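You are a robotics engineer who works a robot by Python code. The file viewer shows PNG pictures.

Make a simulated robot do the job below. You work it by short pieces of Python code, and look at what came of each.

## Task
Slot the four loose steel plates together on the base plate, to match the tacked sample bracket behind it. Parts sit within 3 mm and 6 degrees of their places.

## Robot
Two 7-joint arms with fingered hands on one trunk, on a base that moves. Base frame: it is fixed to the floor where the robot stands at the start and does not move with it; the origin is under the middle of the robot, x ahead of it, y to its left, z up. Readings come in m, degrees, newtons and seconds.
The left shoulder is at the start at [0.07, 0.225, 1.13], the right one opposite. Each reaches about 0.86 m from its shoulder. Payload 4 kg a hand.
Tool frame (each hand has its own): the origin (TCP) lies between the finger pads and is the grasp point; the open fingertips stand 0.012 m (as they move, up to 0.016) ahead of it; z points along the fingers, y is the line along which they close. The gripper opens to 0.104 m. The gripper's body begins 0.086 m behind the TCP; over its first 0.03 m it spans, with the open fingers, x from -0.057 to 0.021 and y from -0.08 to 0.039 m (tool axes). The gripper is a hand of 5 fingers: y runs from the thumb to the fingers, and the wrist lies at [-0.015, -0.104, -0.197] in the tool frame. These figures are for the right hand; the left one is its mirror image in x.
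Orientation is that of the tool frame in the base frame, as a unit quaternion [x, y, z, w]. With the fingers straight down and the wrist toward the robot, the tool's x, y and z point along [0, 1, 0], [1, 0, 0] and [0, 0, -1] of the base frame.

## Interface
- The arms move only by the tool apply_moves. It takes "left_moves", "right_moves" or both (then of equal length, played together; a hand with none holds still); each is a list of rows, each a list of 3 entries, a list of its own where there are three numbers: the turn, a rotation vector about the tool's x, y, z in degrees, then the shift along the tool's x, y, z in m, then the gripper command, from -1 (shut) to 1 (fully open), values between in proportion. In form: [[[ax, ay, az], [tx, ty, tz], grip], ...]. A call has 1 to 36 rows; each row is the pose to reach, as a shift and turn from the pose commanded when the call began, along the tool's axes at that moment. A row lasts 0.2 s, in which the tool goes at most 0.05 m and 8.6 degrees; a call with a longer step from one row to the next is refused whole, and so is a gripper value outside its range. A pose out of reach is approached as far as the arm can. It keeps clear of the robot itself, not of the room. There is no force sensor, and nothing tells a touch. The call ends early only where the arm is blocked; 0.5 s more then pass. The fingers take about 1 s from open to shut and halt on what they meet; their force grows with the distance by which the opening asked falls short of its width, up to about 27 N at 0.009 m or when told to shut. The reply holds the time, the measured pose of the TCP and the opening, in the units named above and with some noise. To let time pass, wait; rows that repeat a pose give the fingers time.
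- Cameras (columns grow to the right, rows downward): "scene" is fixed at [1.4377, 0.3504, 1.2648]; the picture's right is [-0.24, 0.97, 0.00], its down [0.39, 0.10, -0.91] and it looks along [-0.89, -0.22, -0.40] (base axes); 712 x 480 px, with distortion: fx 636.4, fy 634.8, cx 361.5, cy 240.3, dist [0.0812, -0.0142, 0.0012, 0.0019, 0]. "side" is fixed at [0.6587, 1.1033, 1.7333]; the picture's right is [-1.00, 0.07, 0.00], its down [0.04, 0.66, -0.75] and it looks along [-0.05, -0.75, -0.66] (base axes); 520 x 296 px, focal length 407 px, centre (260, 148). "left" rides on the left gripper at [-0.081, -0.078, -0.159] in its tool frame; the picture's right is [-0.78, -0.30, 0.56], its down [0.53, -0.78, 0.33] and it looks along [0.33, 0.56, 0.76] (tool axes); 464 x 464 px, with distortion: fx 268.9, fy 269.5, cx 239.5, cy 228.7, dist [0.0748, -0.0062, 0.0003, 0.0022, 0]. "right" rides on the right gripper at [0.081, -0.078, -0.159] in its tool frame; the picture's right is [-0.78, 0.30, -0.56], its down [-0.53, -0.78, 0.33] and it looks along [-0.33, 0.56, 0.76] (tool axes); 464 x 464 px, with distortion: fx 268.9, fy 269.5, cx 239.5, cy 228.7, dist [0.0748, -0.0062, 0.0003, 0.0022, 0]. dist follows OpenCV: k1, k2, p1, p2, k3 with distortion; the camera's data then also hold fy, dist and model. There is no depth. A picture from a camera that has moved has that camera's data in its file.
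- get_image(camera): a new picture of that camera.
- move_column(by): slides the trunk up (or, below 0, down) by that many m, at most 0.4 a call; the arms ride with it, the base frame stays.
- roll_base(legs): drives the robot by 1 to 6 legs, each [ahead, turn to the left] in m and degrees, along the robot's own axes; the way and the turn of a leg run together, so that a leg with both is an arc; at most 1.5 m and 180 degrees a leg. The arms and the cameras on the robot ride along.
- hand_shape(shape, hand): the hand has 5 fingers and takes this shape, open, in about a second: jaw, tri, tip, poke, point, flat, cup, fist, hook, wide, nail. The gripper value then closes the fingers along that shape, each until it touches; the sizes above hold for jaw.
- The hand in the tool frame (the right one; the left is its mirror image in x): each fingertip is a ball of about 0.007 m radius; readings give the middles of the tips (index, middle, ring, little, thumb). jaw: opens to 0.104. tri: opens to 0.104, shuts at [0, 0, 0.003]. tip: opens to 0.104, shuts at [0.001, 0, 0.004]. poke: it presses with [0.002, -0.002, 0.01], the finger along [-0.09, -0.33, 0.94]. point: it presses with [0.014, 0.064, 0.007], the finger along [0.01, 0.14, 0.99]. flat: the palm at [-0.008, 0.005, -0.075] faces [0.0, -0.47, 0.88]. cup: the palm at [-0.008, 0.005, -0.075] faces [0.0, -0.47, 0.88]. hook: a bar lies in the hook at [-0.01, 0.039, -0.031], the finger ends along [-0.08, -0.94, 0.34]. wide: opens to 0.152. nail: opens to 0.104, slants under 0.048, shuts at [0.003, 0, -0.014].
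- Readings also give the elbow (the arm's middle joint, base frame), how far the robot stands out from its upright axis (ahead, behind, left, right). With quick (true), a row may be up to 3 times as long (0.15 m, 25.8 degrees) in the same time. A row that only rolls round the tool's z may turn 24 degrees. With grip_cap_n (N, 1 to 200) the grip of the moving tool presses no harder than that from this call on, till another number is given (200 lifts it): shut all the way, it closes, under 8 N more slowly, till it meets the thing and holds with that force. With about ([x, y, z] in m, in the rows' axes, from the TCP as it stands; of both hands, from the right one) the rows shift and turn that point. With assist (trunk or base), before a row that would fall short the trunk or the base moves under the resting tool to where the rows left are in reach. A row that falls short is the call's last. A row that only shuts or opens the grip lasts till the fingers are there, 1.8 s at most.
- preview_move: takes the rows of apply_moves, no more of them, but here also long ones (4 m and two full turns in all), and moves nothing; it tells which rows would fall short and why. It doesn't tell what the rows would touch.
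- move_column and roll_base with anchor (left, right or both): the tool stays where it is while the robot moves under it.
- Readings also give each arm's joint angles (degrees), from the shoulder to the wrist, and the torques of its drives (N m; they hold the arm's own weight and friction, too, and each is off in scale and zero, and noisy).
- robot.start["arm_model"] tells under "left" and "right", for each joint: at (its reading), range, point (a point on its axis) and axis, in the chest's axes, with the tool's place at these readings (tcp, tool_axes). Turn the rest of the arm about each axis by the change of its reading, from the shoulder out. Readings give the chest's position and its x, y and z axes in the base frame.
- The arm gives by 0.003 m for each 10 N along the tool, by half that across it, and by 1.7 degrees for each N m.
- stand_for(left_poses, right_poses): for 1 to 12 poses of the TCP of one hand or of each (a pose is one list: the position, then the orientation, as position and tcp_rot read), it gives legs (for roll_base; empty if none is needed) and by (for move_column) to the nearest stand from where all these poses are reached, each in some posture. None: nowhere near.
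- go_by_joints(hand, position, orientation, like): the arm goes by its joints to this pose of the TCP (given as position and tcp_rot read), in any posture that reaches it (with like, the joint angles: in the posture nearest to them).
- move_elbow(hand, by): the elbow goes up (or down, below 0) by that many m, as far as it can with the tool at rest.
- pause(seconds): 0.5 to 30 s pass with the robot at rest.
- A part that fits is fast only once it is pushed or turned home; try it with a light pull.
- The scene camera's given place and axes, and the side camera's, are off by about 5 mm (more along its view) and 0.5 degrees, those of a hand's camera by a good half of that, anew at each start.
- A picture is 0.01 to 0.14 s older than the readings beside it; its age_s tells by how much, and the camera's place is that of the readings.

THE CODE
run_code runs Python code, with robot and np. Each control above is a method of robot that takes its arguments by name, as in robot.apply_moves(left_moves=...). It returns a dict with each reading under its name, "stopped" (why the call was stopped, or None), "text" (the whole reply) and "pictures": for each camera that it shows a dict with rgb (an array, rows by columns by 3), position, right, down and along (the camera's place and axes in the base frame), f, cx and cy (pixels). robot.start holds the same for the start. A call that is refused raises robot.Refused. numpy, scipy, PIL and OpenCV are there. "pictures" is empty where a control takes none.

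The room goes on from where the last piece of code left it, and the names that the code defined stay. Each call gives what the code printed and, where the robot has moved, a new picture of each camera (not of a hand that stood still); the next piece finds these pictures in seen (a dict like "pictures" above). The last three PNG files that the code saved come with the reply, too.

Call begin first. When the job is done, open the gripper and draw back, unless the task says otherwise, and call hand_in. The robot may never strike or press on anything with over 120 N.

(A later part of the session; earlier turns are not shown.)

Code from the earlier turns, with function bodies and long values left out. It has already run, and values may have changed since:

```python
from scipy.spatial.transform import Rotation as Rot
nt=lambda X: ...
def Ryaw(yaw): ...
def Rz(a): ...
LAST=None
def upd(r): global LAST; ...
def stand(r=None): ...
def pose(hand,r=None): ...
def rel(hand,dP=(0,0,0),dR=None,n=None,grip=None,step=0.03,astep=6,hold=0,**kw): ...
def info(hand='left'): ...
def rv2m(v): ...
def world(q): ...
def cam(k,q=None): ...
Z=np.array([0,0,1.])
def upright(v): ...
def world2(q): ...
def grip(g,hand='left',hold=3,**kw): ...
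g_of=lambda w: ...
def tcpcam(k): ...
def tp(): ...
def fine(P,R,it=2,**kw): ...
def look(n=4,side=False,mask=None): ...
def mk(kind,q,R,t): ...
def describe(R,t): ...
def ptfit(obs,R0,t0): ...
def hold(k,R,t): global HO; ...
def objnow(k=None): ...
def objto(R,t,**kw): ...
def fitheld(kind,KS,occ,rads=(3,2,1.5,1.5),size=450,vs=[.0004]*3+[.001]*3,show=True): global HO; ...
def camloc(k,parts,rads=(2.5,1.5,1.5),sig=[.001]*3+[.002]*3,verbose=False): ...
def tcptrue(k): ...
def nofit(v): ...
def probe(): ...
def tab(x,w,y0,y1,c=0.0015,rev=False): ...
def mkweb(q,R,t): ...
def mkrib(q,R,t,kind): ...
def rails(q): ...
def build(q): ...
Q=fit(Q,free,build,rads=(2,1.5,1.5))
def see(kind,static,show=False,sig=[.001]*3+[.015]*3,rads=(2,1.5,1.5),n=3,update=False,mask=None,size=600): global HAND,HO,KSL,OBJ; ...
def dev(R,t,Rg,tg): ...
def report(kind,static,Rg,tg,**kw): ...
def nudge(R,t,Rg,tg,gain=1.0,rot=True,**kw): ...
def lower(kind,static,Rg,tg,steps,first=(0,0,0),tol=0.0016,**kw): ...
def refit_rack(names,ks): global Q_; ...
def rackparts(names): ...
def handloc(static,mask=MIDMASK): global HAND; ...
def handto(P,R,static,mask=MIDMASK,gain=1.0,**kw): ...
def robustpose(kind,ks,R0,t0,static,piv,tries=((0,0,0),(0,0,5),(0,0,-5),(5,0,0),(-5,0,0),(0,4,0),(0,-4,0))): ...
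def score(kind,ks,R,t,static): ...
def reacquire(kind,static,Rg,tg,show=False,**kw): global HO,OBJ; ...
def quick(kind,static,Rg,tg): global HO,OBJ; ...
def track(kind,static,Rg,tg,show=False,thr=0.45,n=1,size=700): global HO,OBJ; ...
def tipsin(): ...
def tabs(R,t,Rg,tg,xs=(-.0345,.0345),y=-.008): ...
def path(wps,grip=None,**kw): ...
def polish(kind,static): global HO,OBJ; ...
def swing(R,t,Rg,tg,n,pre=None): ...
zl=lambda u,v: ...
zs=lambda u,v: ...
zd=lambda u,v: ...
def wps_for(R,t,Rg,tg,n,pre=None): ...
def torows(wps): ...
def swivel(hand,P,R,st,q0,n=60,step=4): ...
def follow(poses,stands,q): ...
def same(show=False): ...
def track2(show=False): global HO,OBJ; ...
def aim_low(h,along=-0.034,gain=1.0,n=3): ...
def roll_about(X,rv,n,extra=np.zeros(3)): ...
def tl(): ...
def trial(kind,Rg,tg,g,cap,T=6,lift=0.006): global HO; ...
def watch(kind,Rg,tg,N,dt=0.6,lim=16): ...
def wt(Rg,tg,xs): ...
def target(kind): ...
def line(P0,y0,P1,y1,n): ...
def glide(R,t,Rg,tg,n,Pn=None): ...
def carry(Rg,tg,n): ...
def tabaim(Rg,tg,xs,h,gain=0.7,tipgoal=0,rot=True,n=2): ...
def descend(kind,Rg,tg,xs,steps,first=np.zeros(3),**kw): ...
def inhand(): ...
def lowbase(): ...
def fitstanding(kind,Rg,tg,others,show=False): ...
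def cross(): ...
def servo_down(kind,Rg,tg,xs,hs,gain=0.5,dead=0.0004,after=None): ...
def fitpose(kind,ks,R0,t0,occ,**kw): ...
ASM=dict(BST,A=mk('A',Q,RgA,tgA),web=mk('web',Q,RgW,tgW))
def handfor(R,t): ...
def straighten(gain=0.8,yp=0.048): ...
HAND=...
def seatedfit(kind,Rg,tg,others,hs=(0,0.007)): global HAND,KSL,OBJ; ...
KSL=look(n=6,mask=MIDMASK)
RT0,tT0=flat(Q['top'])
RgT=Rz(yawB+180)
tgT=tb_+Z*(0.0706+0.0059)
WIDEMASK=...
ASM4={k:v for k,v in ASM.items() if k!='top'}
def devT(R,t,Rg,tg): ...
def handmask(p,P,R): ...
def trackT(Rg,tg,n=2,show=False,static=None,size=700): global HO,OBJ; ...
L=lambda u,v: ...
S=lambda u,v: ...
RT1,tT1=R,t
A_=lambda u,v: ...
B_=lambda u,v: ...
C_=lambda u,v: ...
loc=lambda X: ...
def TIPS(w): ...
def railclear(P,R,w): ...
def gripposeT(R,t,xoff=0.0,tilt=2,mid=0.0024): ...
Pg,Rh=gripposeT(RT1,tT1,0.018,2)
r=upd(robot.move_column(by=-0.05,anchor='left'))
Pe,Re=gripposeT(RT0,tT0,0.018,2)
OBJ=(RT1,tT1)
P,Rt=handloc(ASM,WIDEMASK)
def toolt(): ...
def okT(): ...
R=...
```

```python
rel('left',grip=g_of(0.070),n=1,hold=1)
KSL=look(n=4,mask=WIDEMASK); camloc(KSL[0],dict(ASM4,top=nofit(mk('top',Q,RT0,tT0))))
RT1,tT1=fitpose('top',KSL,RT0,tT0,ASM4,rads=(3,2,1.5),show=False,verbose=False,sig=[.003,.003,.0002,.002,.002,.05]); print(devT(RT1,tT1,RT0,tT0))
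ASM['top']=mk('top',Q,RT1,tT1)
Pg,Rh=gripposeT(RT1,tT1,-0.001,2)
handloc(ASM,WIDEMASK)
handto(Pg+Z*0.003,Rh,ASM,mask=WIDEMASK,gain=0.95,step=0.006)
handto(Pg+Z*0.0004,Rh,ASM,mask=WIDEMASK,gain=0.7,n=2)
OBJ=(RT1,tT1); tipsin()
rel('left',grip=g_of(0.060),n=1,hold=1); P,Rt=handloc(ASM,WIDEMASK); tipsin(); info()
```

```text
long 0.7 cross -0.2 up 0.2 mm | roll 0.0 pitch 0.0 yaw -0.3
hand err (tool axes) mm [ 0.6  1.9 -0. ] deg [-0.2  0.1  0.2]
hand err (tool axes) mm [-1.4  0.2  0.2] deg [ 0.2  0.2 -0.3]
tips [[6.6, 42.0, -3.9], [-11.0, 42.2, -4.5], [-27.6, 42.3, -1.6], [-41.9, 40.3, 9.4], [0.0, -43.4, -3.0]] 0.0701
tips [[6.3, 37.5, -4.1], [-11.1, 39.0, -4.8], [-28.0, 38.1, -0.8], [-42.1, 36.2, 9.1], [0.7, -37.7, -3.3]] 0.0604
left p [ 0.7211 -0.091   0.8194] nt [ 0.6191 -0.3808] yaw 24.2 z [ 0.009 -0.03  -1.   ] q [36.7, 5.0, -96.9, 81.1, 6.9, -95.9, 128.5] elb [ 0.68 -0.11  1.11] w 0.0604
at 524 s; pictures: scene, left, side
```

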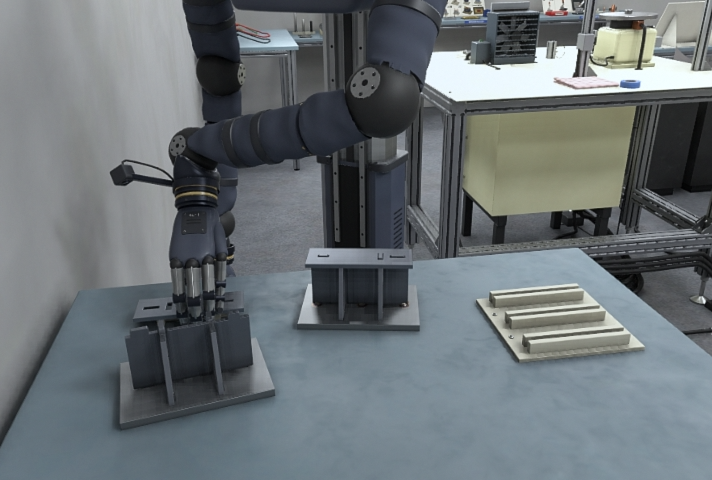

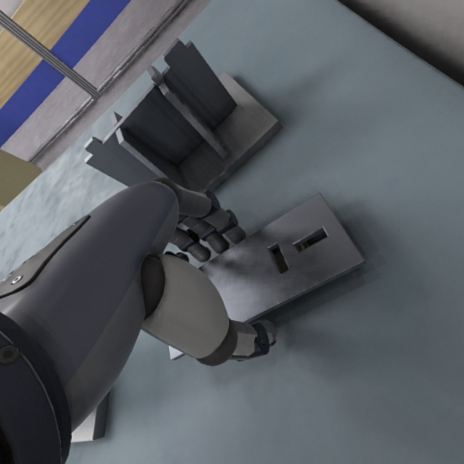

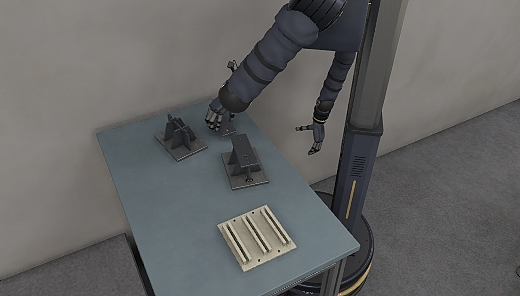

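```python
HO=(Rt.T@RT1,Rt.T@(tT1-P))
rel('left',grip=g_of(0.042),n=1,hold=3,grip_cap_n=12); trackT(RT0,tT0); tipsin(); toolt()
rel('left',Z*0.005,n=3); trackT(RT0,tT0); tipsin(); toolt()
for d in ((0,0,.002),(0.003,0,0),(-0.003,0,-.002)):
    if not okT(): print('lost'); break
    rel('left',d,n=3); trackT(RT0,tT0); tipsin(); toolt()
```

```text
525.1 sc 0.64 long 1.3 cross -1.1 up 0.2 mm | roll 0.0 pitch -0.0 yaw 0.7 | in hand [ 0.  -0.3  0. ] [-0.3  1.8 -0.8]
tips [[6.4, 31.6, -3.9], [-10.3, 32.0, -4.0], [-26.7, 32.5, -1.3], [-42.8, 28.5, 10.6], [-0.8, -31.4, -2.0]] 0.0485
     tool tips [[-5.8, 31.5, 4.0], [10.9, 31.6, 3.6], [27.2, 31.9, 0.3], [42.9, 27.6, -12.1], [0.4, -31.7, 2.2]] 0.0485
526.0 sc 0.61 long 2.6 cross -1.6 up 4.2 mm | roll -0.3 pitch 1.2 yaw 0.8 | in hand [-0.3 -0.4  0.3] [ 0.1  3.  -0.9]
tips [[6.2, 31.8, -3.4], [-10.5, 32.2, -3.9], [-26.9, 32.7, -1.4], [-43.3, 28.6, 10.1], [-1.1, -31.3, -2.0]] 0.0484
     tool tips [[-5.8, 31.5, 4.0], [10.9, 31.6, 3.6], [27.2, 31.9, 0.3], [42.9, 27.6, -12.1], [0.4, -31.7, 2.2]] 0.0484
526.8 sc 0.57 long 2.2 cross -0.8 up 6.7 mm | roll -0.0 pitch 1.1 yaw 0.8 | in hand [-0.2 -0.1  1. ] [-0.3  3.  -0.9]
tips [[6.3, 31.5, -2.8], [-10.4, 31.9, -3.3], [-26.9, 32.5, -0.8], [-43.3, 28.5, 10.8], [-1.0, -31.5, -1.1]] 0.0484
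     tool tips [[-5.8, 31.5, 4.0], [10.9, 31.6, 3.6], [27.2, 31.9, 0.3], [42.9, 27.6, -12.1], [0.4, -31.7, 2.2]] 0.0484
527.8 sc 0.58 long 3.4 cross 1.5 up 7.6 mm | roll -0.2 pitch 1.2 yaw 0.8 | in hand [-0.2 -0.4  0.2] [-0.   3.  -0.9]
tips [[6.2, 31.8, -3.5], [-10.5, 32.2, -4.0], [-26.9, 32.7, -1.5], [-43.3, 28.7, 10.0], [-1.0, -31.3, -2.0]] 0.0484
     tool tips [[-5.8, 31.5, 4.0], [10.9, 31.6, 3.6], [27.2, 31.9, 0.3], [42.9, 27.6, -12.1], [0.4, -31.7, 2.2]] 0.0484
528.6 sc 0.59 long 1.7 cross -1.4 up 5.8 mm | roll -0.2 pitch 1.2 yaw 0.8 | in hand [-0.2 -0.3  0.5] [-0.   3.  -0.9]
tips [[6.2, 31.7, -3.2], [-10.4, 32.1, -3.7], [-26.9, 32.7, -1.3], [-43.3, 28.6, 10.3], [-1.1, -31.4, -1.7]] 0.0484
     tool tips [[-5.8, 31.5, 4.0], [10.9, 31.6, 3.6], [27.2, 31.9, 0.3], [42.9, 27.6, -12.1], [0.4, -31.7, 2.2]] 0.0484
at 529 s; pictures: scene, left, side
```

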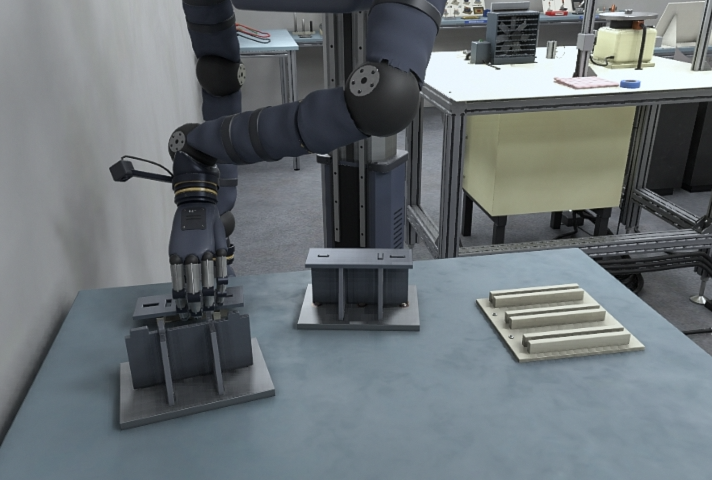

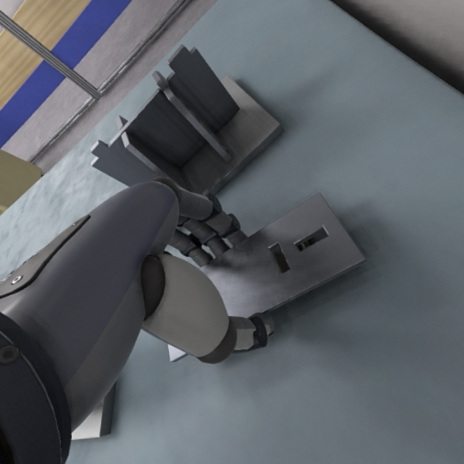

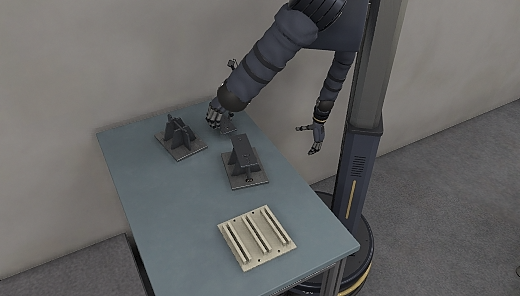

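```python
nn=RT0[:,1]; ll=RT0[:,0]
for i in range(2):
    wps=[]
    for s in np.arange(1,21)/20:
        a=np.sin(2*np.pi*s)*np.sin(np.pi*s)
        wps.append((nn*0.008*a+ll*0.008*np.sin(4*np.pi*s)*np.sin(np.pi*s)+Z*0.003*np.sin(np.pi*s)**2,Rz(5*a)))
    path(wps); trackT(RT0,tT0,n=3); tipsin(); toolt()
    if not okT(): print('lost'); break
```

```text
532.9 sc 0.59 long 1.5 cross -1.3 up 5.3 mm | roll -0.1 pitch -0.4 yaw 0.2 | in hand [ 0.3 -0.6  0.3] [-0.3  1.2 -0.6]
tips [[5.9, 31.4, -3.5], [-10.2, 32.3, -3.7], [-27.3, 33.4, -0.2], [-42.6, 28.6, 11.3], [-0.3, -31.1, -1.8]] 0.0481
     tool tips [[-5.2, 30.9, 3.7], [10.9, 31.6, 3.6], [27.9, 32.6, -0.3], [42.9, 27.6, -12.1], [0.4, -31.7, 2.2]] 0.0481
537.3 sc 0.60 long 1.7 cross -1.5 up 4.5 mm | roll -0.5 pitch 0.5 yaw 0.2 | in hand [ 0.2 -0.5  0.4] [ 0.2  2.2 -0.3]
tips [[6.5, 32.8, -2.5], [-10.4, 32.6, -5.1], [-27.5, 33.3, -0.2], [-43.0, 28.3, 10.9], [-0.3, -31.2, -2.0]] 0.0472
     tool tips [[-6.0, 32.3, 3.3], [11.0, 32.0, 5.2], [27.9, 32.6, -0.3], [42.9, 27.6, -12.1], [0.4, -31.7, 2.2]] 0.0472
at 537 s; pictures: scene, side
```

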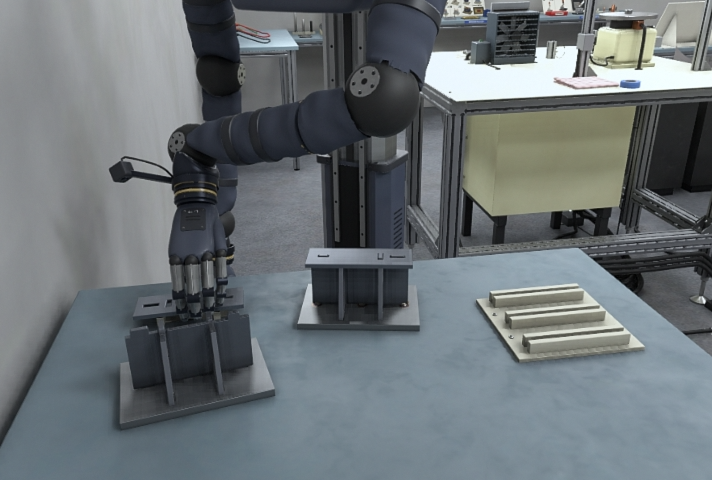

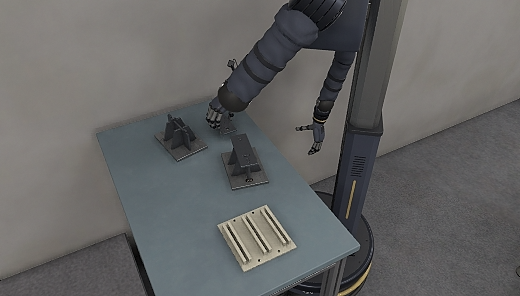

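```python
def wiggle(n=12):
    wps=[]
    for s in np.arange(1,n+1)/n:
        a=np.sin(2*np.pi*s)*np.sin(np.pi*s)
        wps.append((nn*0.007*a+Z*0.004*np.sin(np.pi*s)**2,Rz(3*a)))
    path(wps); trackT(RT0,tT0,n=3); tipsin(); toolt()
for i in range(3):
    wiggle()
    if not okT() or HO[1][2]>0.0015: print('stop'); break
```

```text
539.8 sc 0.62 long 2.0 cross -2.0 up 4.3 mm | roll -0.0 pitch 0.9 yaw 0.6 | in hand [ 0.  -0.7  0.6] [-0.3  2.5 -0.9]
tips [[6.6, 32.9, -2.6], [-10.3, 32.8, -5.2], [-27.4, 33.7, -0.5], [-43.0, 29.0, 10.7], [-0.8, -31.0, -1.4]] 0.0465
     tool tips [[-6.0, 32.3, 3.3], [11.0, 32.0, 5.2], [27.9, 32.6, -0.3], [42.9, 27.6, -12.1], [0.4, -31.7, 2.2]] 0.0465
542.5 sc 0.61 long 1.5 cross -1.2 up 3.9 mm | roll 0.2 pitch 0.8 yaw 0.6 | in hand [-0.  -0.6  0.7] [-0.4  2.5 -0.9]
tips [[6.6, 32.8, -2.5], [-10.3, 32.7, -5.2], [-27.4, 33.6, -0.4], [-43.0, 28.9, 10.8], [-0.8, -31.1, -1.3]] 0.0465
     tool tips [[-6.0, 32.3, 3.3], [11.0, 32.0, 5.2], [27.9, 32.6, -0.3], [42.9, 27.6, -12.1], [0.4, -31.7, 2.2]] 0.0465
545.3 sc 0.60 long 1.9 cross -1.3 up 3.3 mm | roll 0.1 pitch 0.9 yaw 0.7 | in hand [ 0.  -0.5  1.3] [-0.5  2.6 -0.9]
tips [[6.7, 32.7, -2.0], [-10.2, 32.6, -4.7], [-27.4, 33.5, 0.1], [-42.9, 28.9, 11.2], [-0.8, -31.2, -0.6]] 0.0465
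     tool tips [[-6.0, 32.3, 3.3], [11.0, 32.0, 5.2], [27.9, 32.6, -0.3], [42.9, 27.6, -12.1], [0.4, -31.7, 2.2]] 0.0465
at 545 s; pictures: scene, side
```

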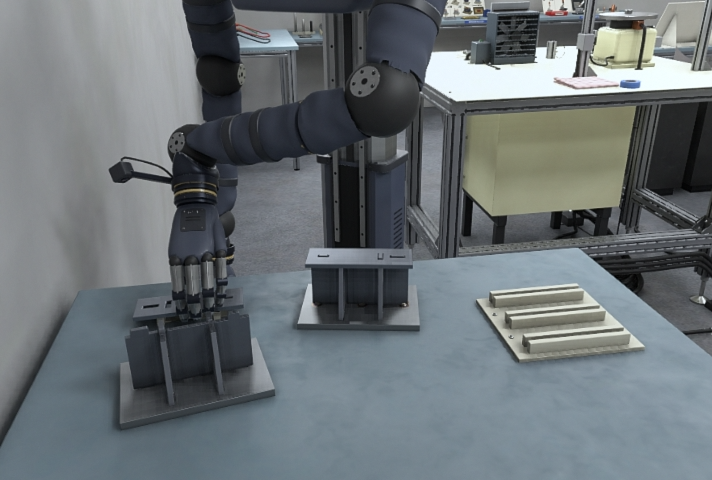

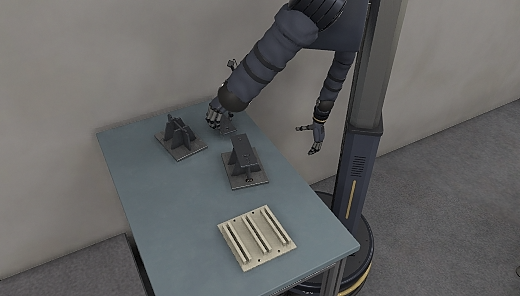

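```python
R,t=OBJ; glide(R,t,RT0,tT0+Z*0.0,4); trackT(RT0,tT0)
rel('left',grip=g_of(0.068),n=1,hold=2)
KSL=look(n=4,mask=WIDEMASK); camloc(KSL[0],dict(ASM4,top=nofit(mk('top',Q,RT0,tT0))))
RT1,tT1=fitpose('top',KSL,*OBJ,ASM4,rads=(3,2,1.5),show=False,verbose=False,sig=[.003,.003,.002,.02,.02,.05]); print(devT(RT1,tT1,RT0,tT0))
def gripT(R,t,xoff=-0.001):
    y=np.degrees(np.arctan2(R[1,0],R[0,0]))+90; Rh=Ryaw(y)@rv2m(np.radians([-1,-2.5,0]))
    return t+R[:,0]*xoff-Z*0.001,Rh
P,R=pose('left')
seq=[gripT(RT0,tT0+Z*0.03),gripT(RT0,tT0+Z*0.06),gripT(RT0,tT0+Z*0.09),gripT(Rz(4)@RT0,(tT0+tgT)/2*[1,1,0]+Z*0.91),gripT(RgT,tgT+Z*0.024),gripT(RgT,tgT-Z*0.005)]
print(robot.preview_move(left_moves=torows([(p_-P,r_@R.T) for p_,r_ in seq]))['text'])
for o in follow(seq,[stand()]*len(seq),np.array(LAST['left_joint angles'])): print(o)
```

```text
546.5 sc 0.63 long -0.1 cross -0.4 up 1.0 mm | roll -0.1 pitch -0.4 yaw 0.2 | in hand [ 0.2 -0.4  1.3] [-0.6  2.2 -0.9]
long 0.2 cross -0.7 up 0.3 mm | roll 0.1 pitch -0.1 yaw 0.2
every row is in reach
left fingertips at the last pose, as now bent (base frame): [[0.901, 0.011, 0.878], [0.892, 0.025, 0.876], [0.882, 0.039, 0.881], [0.874, 0.053, 0.892], [0.828, -0.031, 0.877]]
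(array([  36.,    7.,  -94.,   88.,    4., -102.,  127.]), 13, np.float64(0.0))
(array([  36.,    7.,  -91.,   93.,    4., -106.,  124.]), 9, np.float64(0.0))
(array([  36.,    8.,  -89.,   98.,    3., -111.,  122.]), 4, np.float64(0.0))
(array([  39.,   15.,  -82.,   97.,    6., -105.,  118.]), 10, np.float64(0.0))
(array([ 41.,  20., -77.,  91.,   9., -99., 115.]), 16, np.float64(0.0))
(array([ 39.,  18., -77.,  86.,   7., -95., 115.]), 20, np.float64(0.0))
at 548 s; pictures: scene, left, side
```

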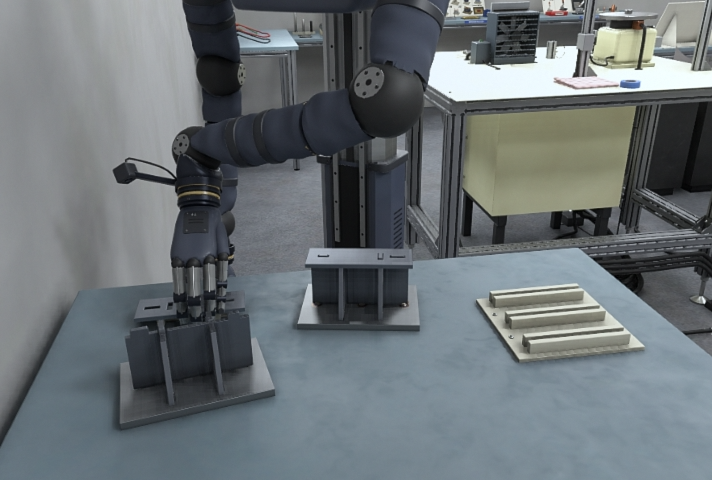

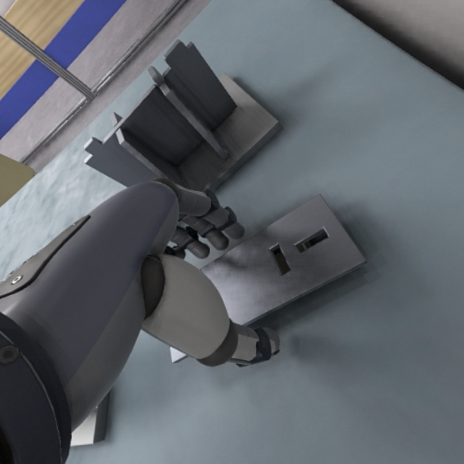

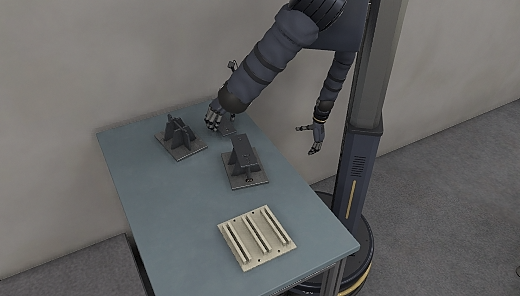

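```python
ASM['top']=mk('top',Q,RT1,tT1); Pg,Rh=gripT(RT1,tT1)
rel('left',Z*0.025,n=3)
r=upd(robot.move_column(by=0.03,anchor='left')); print(r['stopped']); info()
handloc(ASM,WIDEMASK)
handto(Pg+Z*0.008,Rh,ASM,mask=WIDEMASK,gain=0.8,step=0.006)
handto(Pg+Z*0.002,Rh,ASM,mask=WIDEMASK,gain=0.7,n=2)
handto(Pg+Z*0.0002,Rh,ASM,mask=WIDEMASK,gain=0.7,n=2)
OBJ=(RT1,tT1); tipsin()
rel('left',grip=g_of(0.060),n=1,hold=1); P,Rt=handloc(ASM,WIDEMASK); tipsin(); print('tcp',((P-tT1)@RT1*1000).round(1)); info()
```

```text
None
left p [ 0.719  -0.0888  0.8458] nt [ 0.6181 -0.3779] yaw 23.7 z [ 0.008 -0.046 -0.999] q [37.1, 6.0, -98.0, 82.0, 7.1, -94.7, 129.4] elb [ 0.68 -0.11  1.14] w 0.0711
hand err (tool axes) mm [-0.8 -0.2 -0.4] deg [ 0.1 -0.3  0.5]
hand err (tool axes) mm [-0.2  0.4 -0.2] deg [ 0.1 -0.2 -0. ]
hand err (tool axes) mm [-0.2  0.4 -0.5] deg [-0.1  0.1 -0. ]
tips [[5.3, 41.0, -3.5], [-12.0, 41.5, -5.3], [-28.7, 41.0, -0.6], [-44.1, 42.5, 10.3], [-0.3, -42.2, -4.2]] 0.0711
tips [[5.1, 37.0, -3.4], [-12.2, 36.7, -4.5], [-28.7, 37.1, -1.4], [-42.9, 35.5, 9.5], [-0.5, -37.9, -3.5]] 0.0604
tcp [-0.8  0.1 -0.5]
left p [ 0.7198 -0.09    0.8185] nt [ 0.6183 -0.3793] yaw 24.7 z [ 0.033 -0.03  -0.999] q [34.8, 3.2, -98.7, 74.5, 4.8, -91.8, 130.7] elb [ 0.66 -0.12  1.13] w 0.0604
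at 554 s; pictures: scene, right, left, side
```

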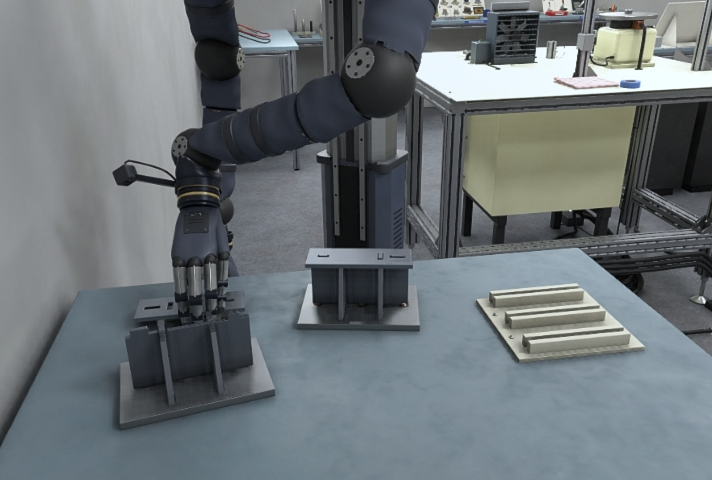

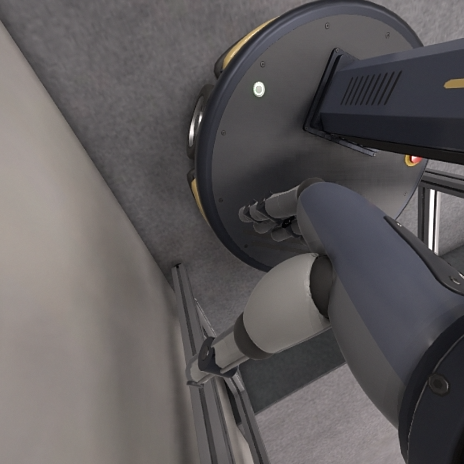

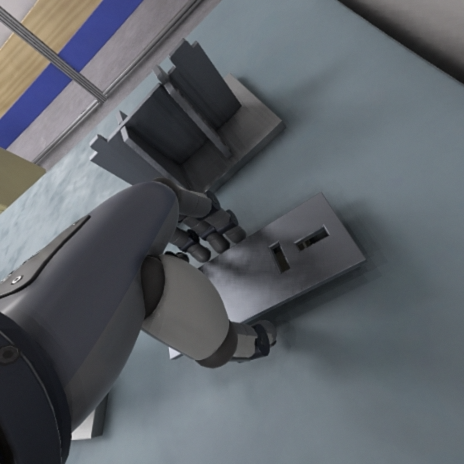

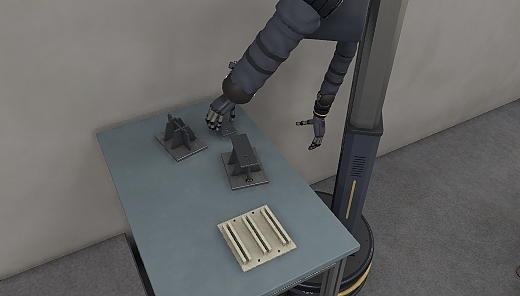

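```python
rel('left',-Z*0.0004,n=1); P,Rt=handloc(ASM,WIDEMASK); tipsin(); dz=((P-tT1)@RT1*1000)[2]; print('tcp dz',dz)
if -1.6<dz<-0.4:
    HO=(Rt.T@RT1,Rt.T@(tT1-P))
    rel('left',grip=g_of(0.042),n=1,hold=3,grip_cap_n=12); trackT(RT0,tT0,n=3); tipsin(); toolt()
    rel('left',Z*0.005,n=3); trackT(RT0,tT0,n=3); tipsin(); toolt()
    wiggle(8)
```

```text
tips [[5.1, 37.3, -4.1], [-12.3, 37.0, -5.2], [-28.7, 37.4, -2.1], [-42.9, 35.7, 8.8], [-0.5, -37.6, -4.3]] 0.0609
tcp dz -1.2463146890055847
555.9 sc 0.65 long 0.3 cross -0.9 up 0.2 mm | roll -0.1 pitch -0.0 yaw 1.5 | in hand [-1.1 -0.4 -2. ] [ 1.1  2.2 -1.3]
tips [[5.9, 31.7, -4.8], [-11.0, 31.5, -5.7], [-28.0, 32.5, -2.1], [-43.3, 28.9, 10.0], [-0.6, -30.9, -5.4]] 0.0481
     tool tips [[-6.1, 31.3, 3.7], [10.8, 30.7, 3.9], [27.7, 31.4, -0.4], [42.4, 27.7, -13.1], [-1.0, -31.4, 2.8]] 0.0481
556.9 sc 0.60 long 1.0 cross -0.1 up 4.0 mm | roll -0.4 pitch 1.3 yaw 1.5 | in hand [-1.3 -0.5 -1.2] [ 1.3  3.6 -1.3]
tips [[5.7, 31.8, -3.8], [-11.1, 31.5, -5.1], [-28.2, 32.5, -1.9], [-43.8, 28.9, 9.8], [-0.3, -32.9, -5.7]] 0.0481
     tool tips [[-6.1, 31.3, 3.7], [10.8, 30.7, 3.9], [27.7, 31.4, -0.4], [42.4, 27.7, -13.1], [-1.4, -33.5, 3.8]] 0.0481
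558.7 sc 0.59 long 1.0 cross -0.9 up 6.8 mm | roll -0.5 pitch 1.6 yaw 1.4 | in hand [-1.3 -0.5 -1.4] [ 1.4  3.7 -1.3]
tips [[5.7, 31.8, -3.9], [-11.1, 31.6, -5.3], [-28.2, 32.6, -2.0], [-43.8, 28.9, 9.6], [-0.3, -32.8, -6.0]] 0.0481
     tool tips [[-6.1, 31.3, 3.7], [10.8, 30.7, 3.9], [27.7, 31.4, -0.4], [42.4, 27.7, -13.1], [-1.4, -33.5, 3.8]] 0.0481
at 559 s; pictures: scene, left, side
```

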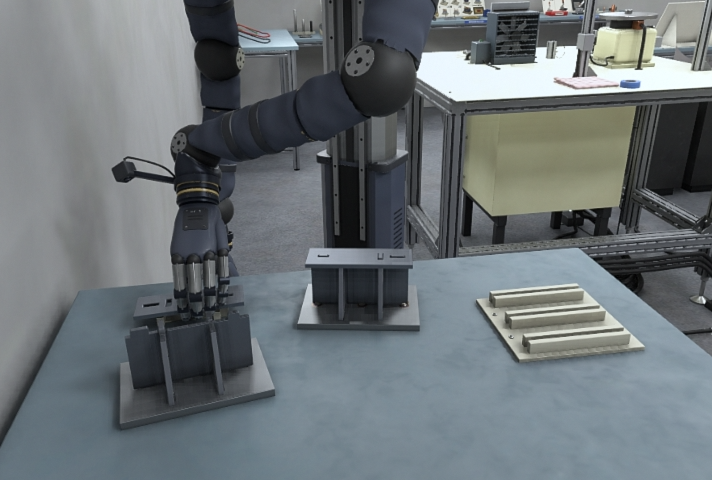

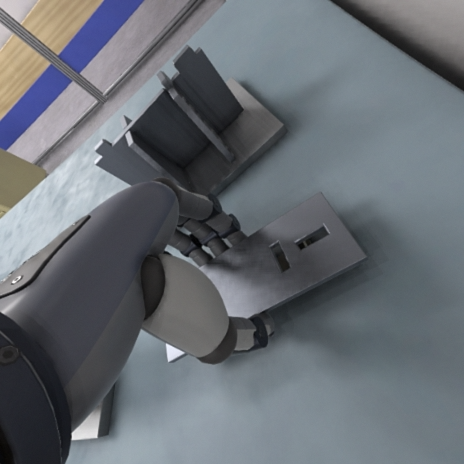

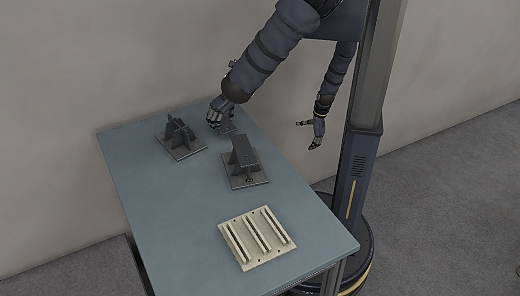

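```python
glide(*OBJ,RT0,tT0+Z*0.007,4); trackT(RT0,tT0,n=3); tipsin(); toolt()
wiggle(12)
```

```text
560.0 sc 0.57 long -0.5 cross -0.0 up 5.9 mm | roll 0.2 pitch 0.0 yaw 0.3 | in hand [-1.3 -0.5 -1.2] [ 1.3  3.9 -1.3]
tips [[5.8, 31.7, -3.8], [-11.1, 31.5, -5.2], [-28.2, 32.5, -2.0], [-43.8, 28.9, 9.5], [-0.3, -32.9, -5.8]] 0.0481
     tool tips [[-6.1, 31.3, 3.7], [10.8, 30.7, 3.9], [27.7, 31.4, -0.4], [42.4, 27.7, -13.1], [-1.4, -33.5, 3.8]] 0.0481
562.7 sc 0.58 long -1.8 cross -0.8 up 5.2 mm | roll 1.1 pitch -0.5 yaw -0.9 | in hand [-1.1 -0.8 -1. ] [ 0.4  3.4 -0.4]
tips [[5.4, 32.1, -4.1], [-11.7, 33.1, -6.0], [-27.7, 33.1, -2.6], [-44.0, 28.7, 9.7], [-1.5, -31.7, -4.4]] 0.0467
     tool tips [[-6.1, 31.3, 3.7], [11.1, 32.2, 4.6], [26.9, 32.1, 0.2], [42.4, 27.7, -13.1], [0.4, -32.6, 3.1]] 0.0467
at 563 s; pictures: scene, side
```

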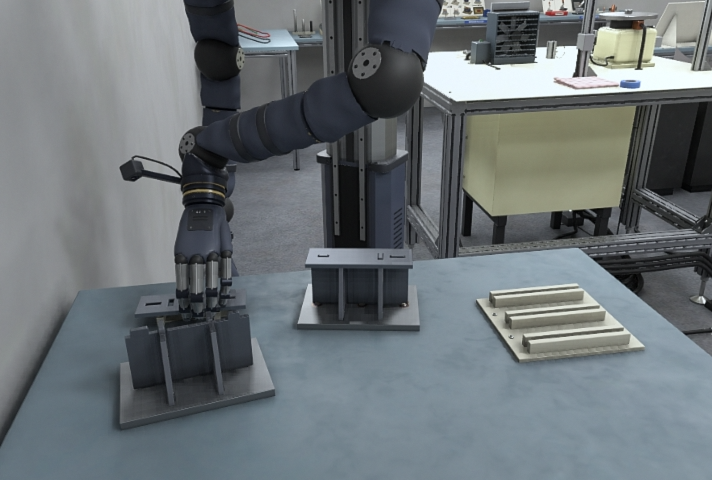

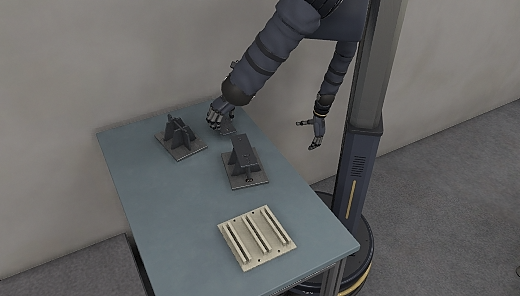

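```python
def sane():
    R,t=HO; e=Rot.from_matrix(R@np.diag([-1,1,-1.])).as_rotvec(degrees=True)
    return okT() and -0.0025<t[2]<0.0008 and abs(e[0])<3 and 0.5<e[1]<6 and abs(e[2])<5
glide(*OBJ,RT0,tT0+Z*0.035,6); trackT(RT0,tT0); tipsin()
if sane():
    glide(*OBJ,Rz(2)@RT0,tT0+Z*0.089+nn*0.02,8); trackT(RT0,tT0); tipsin(); print(sane())
```

```text
564.3 sc 0.64 long 0.4 cross 1.6 up 35.2 mm | roll 0.2 pitch 0.2 yaw 1.4 | in hand [-1.4 -0.2 -0.9] [ 0.1  4.  -1.7]
tips [[6.5, 32.1, -4.6], [-12.1, 32.7, -5.5], [-27.2, 31.6, -3.3], [-43.6, 29.2, 9.3], [-0.7, -31.3, -3.6]] 0.0467
566.2 sc 0.71 long -0.5 cross 19.7 up 87.3 mm | roll -0.2 pitch 0.3 yaw 1.1 | in hand [-1.1 -0.3 -1. ] [ 0.6  4.  -1. ]
tips [[6.4, 32.3, -4.5], [-11.1, 33.3, -5.5], [-27.6, 32.6, -2.7], [-43.8, 28.6, 9.3], [-1.3, -31.3, -3.9]] 0.0466
True
at 566 s; pictures: scene, left, side
```

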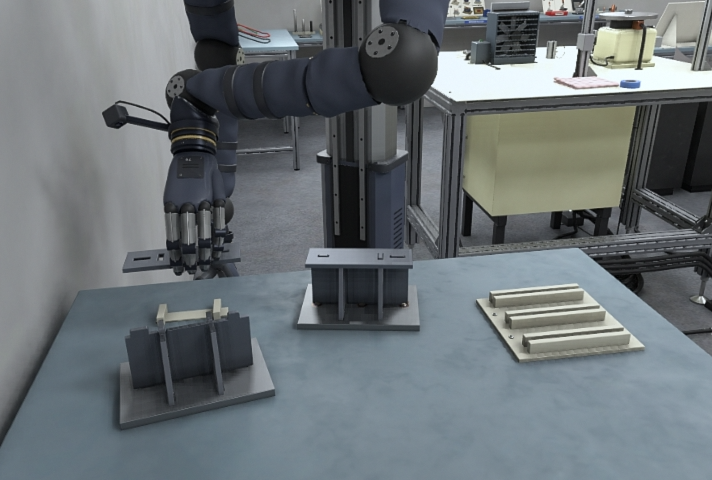

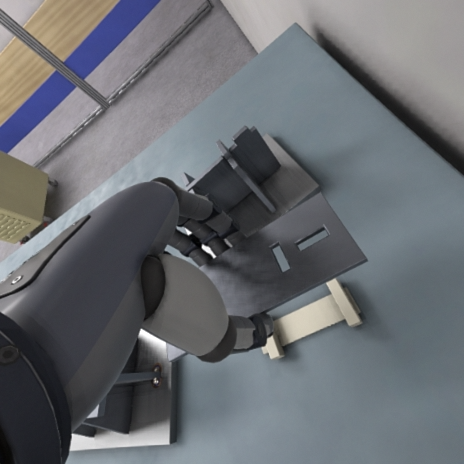

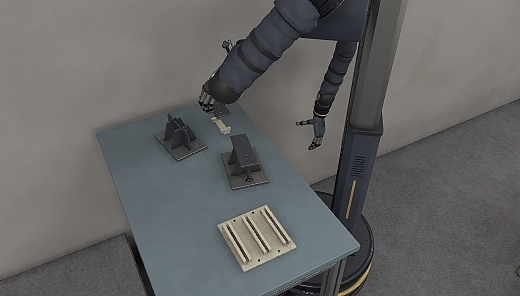

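```python
def slots():
    R,t=OBJ; d=Q['td']
    print('      slots',[((t+R@np.array([x,0,-.0059])-(tgT+RgT@np.array([x,0,-.0059])))@RgT*1000).round(1).tolist() for x in (d[5],d[7],d[3])])
glide(*OBJ,RgT,tgT+Z*0.022,12); trackT(RgT,tgT,n=3,show=True); tipsin(); slots(); info()
```

```text
568.9 sc 0.67 long -1.6 cross 0.2 up 22.8 mm | roll 0.2 pitch -0.2 yaw 0.2 | in hand [-1.1 -0.6 -1.3] [ 0.   3.7 -0.8]
tips [[6.3, 32.6, -5.1], [-11.2, 33.5, -6.1], [-27.7, 32.8, -3.2], [-43.8, 28.9, 8.9], [-1.2, -31.0, -3.9]] 0.0466
      slots [[-1.5, 0.4, 23.0], [-1.5, 0.3, 22.9], [-1.5, 0.0, 22.6]]
left p [ 0.8638 -0.0053  0.9075] nt [ 0.7845 -0.3617] yaw 33.0 z [ 0.044 -0.053 -0.998] q [46.1, 20.5, -87.2, 86.7, 14.6, -91.8, 122.7] elb [ 0.75 -0.06  1.19] w 0.0466
at 569 s; pictures: scene, left, side, p91.png
```

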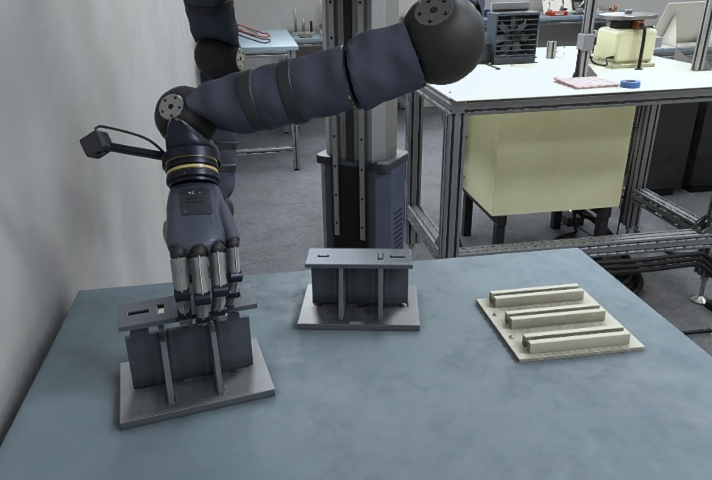

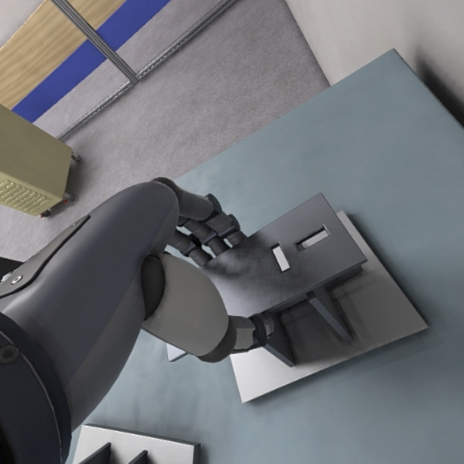

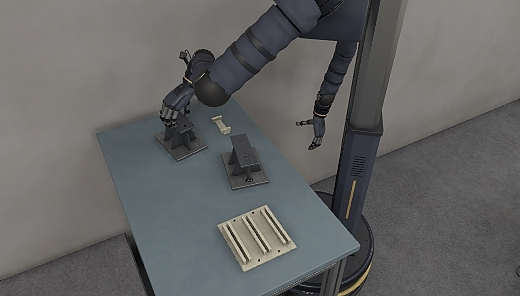

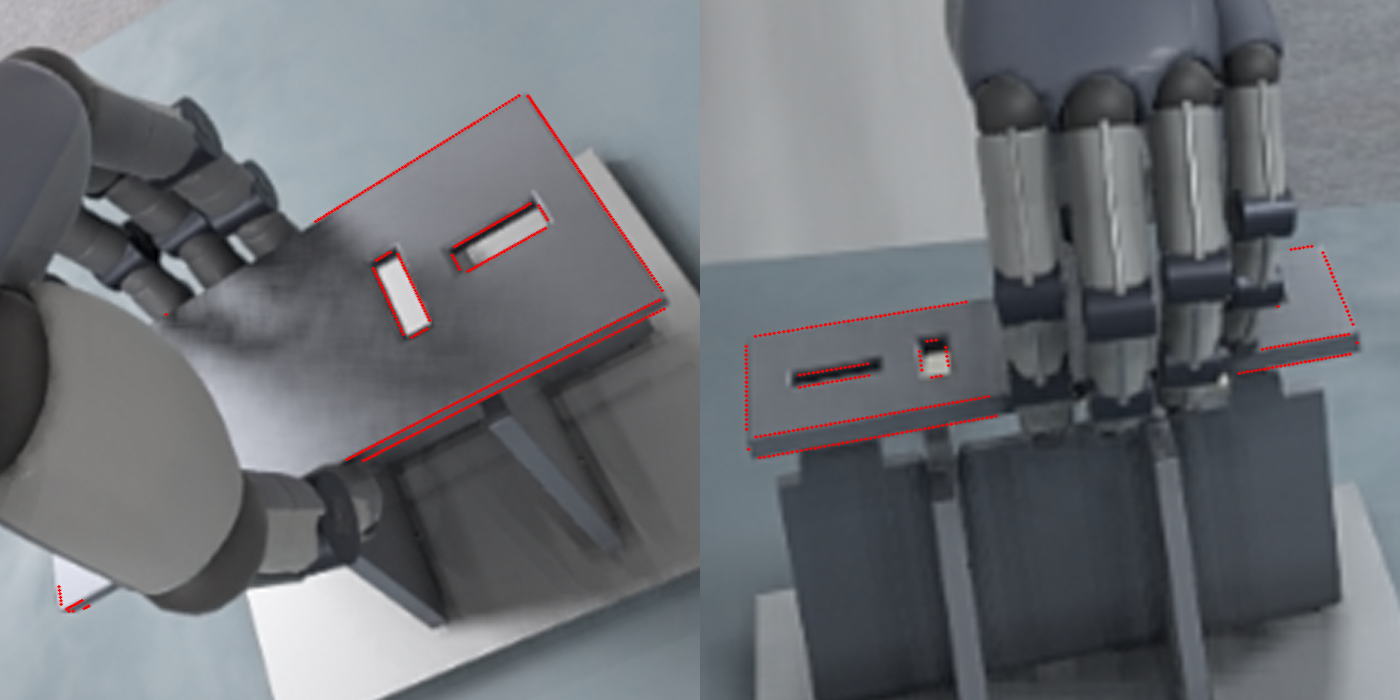

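```python
def servoT(hs,gain=0.6,dead=0.0003,**kw):
    for h in hs:
        R,t=OBJ; z0=t[2]; e=Rot.from_matrix(RgT@R.T).as_rotvec(); dR=rv2m(e*gain*(np.abs(e)>np.radians(0.25)))
        d=tgT+Z*h-t; dl=RgT.T@d; dl[:2]*=gain*(np.abs(dl[:2])>dead); d=RgT@dl; P=HAND[0]
        rel('left',t+d+dR@(P-t)-P,dR,n=max(2,int(np.ceil(-d[2]/0.003)))); trackT(RgT,tgT,n=2,**kw); slots()
        if not sane(): print('grip changed'); tipsin(); return False
    return True
servoT([0.015,0.0115]); tipsin()
```

```text
569.8 sc 0.62 long 0.7 cross -0.1 up 15.1 mm | roll 0.2 pitch 0.0 yaw 0.4 | in hand [-1.1 -0.4 -0.9] [ 0.1  3.9 -0.9]
      slots [[0.7, 0.3, 15.0], [0.7, 0.2, 15.0], [0.7, -0.4, 15.1]]
570.6 sc 0.59 long 1.3 cross -1.1 up 11.4 mm | roll 0.1 pitch -0.5 yaw -0.3 | in hand [-1.4 -0.4 -1.1] [ 0.2  3.2 -0.7]
      slots [[1.3, -1.3, 11.9], [1.3, -1.2, 11.7], [1.3, -0.8, 10.9]]
tips [[6.3, 32.3, -4.2], [-11.6, 33.3, -5.7], [-28.4, 32.5, -2.2], [-44.1, 28.6, 9.6], [-1.5, -31.2, -3.8]] 0.0462
at 571 s; pictures: scene, left, side
```

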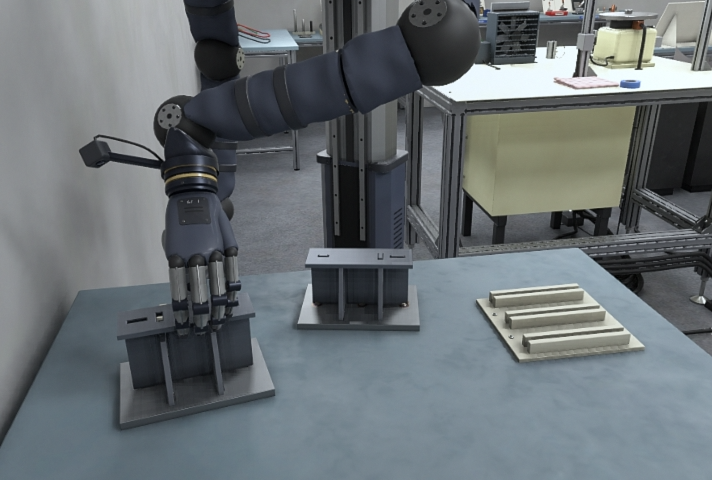

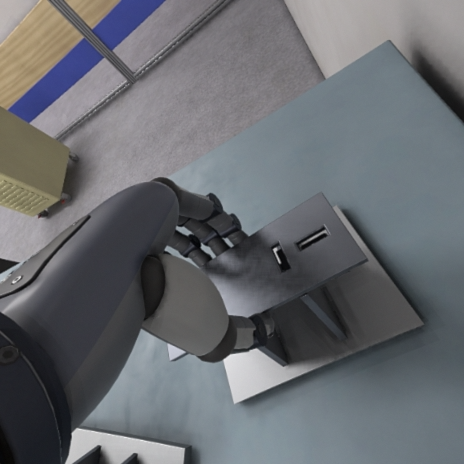

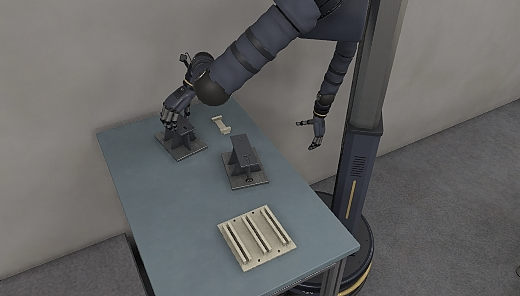

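```python
servoT([0.0100],gain=0.6)
for i in range(3):
    e=(OBJ[1]-tgT)@RgT
    if np.abs(e[:2]).max()<0.0006: break
    servoT([0.0095],gain=0.6)
tipsin()
```

```text
571.5 sc 0.62 long -0.3 cross 0.7 up 10.1 mm | roll -0.2 pitch -0.0 yaw 0.2 | in hand [-1.5 -0.3 -0.9] [ 0.1  3.3 -0.8]
      slots [[-0.3, 0.9, 10.1], [-0.3, 0.8, 10.1], [-0.3, 0.5, 10.1]]
572.2 sc 0.63 long 0.0 cross 0.4 up 9.0 mm | roll 0.1 pitch -1.2 yaw 0.3 | in hand [-1.3 -0.5 -1.2] [-0.1  2.2 -1. ]
      slots [[0.1, 0.7, 10.2], [0.1, 0.6, 9.7], [0.2, 0.2, 7.9]]
tips [[5.3, 30.9, -5.4], [-11.5, 33.5, -5.7], [-29.0, 33.4, -3.1], [-43.7, 29.0, 10.2], [-1.3, -31.2, -4.3]] 0.047
at 572 s; pictures: scene, side
```

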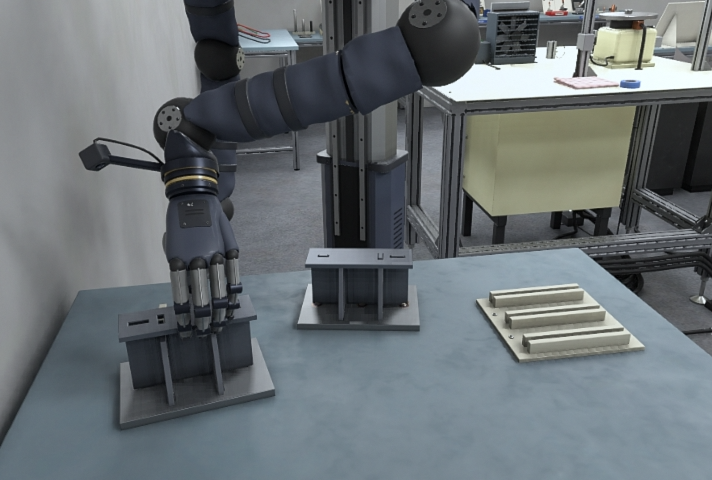

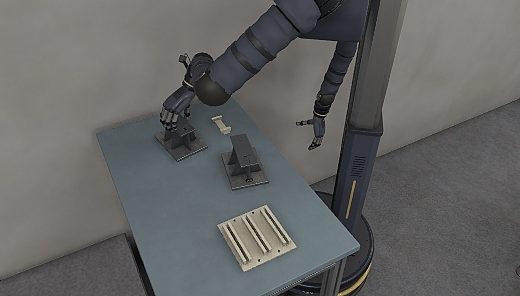

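```python
for h in (0.007,0.005,0.003):
    z0=OBJ[1][2]; ok=servoT([h],gain=0.5)
    if not ok or z0-OBJ[1][2]<0.0005: print('halt'); break
tipsin(); trackT(RgT,tgT,n=3,show=True)
```

```text
572.8 sc 0.61 long 0.7 cross -1.0 up 7.8 mm | roll 0.1 pitch -0.9 yaw 0.2 | in hand [-1.4 -0.7 -1.8] [ 0.1  2.  -1. ]
      slots [[0.7, -0.8, 8.7], [0.7, -0.8, 8.3], [0.8, -1.2, 7.0]]
573.6 sc 0.58 long 0.5 cross 0.1 up 5.1 mm | roll -0.0 pitch -0.3 yaw 0.1 | in hand [-1.4 -0.7 -1.7] [-0.2  1.9 -1. ]
      slots [[0.5, 0.2, 5.4], [0.5, 0.2, 5.2], [0.5, -0.0, 4.8]]
574.3 sc 0.56 long 0.6 cross 0.2 up 3.0 mm | roll 0.5 pitch -0.6 yaw 0.1 | in hand [-1.3 -0.5 -0.9] [-0.6  1.6 -0.9]
      slots [[0.6, 0.4, 3.5], [0.6, 0.4, 3.3], [0.6, 0.2, 2.4]]
tips [[5.2, 30.9, -5.4], [-11.5, 33.4, -5.6], [-29.0, 33.3, -2.8], [-43.6, 29.0, 10.6], [-2.1, -33.0, -3.5]] 0.0467
574.3 sc 0.56 long 0.5 cross 0.3 up 2.9 mm | roll 0.6 pitch -0.6 yaw 0.2 | in hand [-1.3 -0.5 -0.8] [-0.7  1.7 -0.9]
at 574 s; pictures: scene, left, side, p92.png
```

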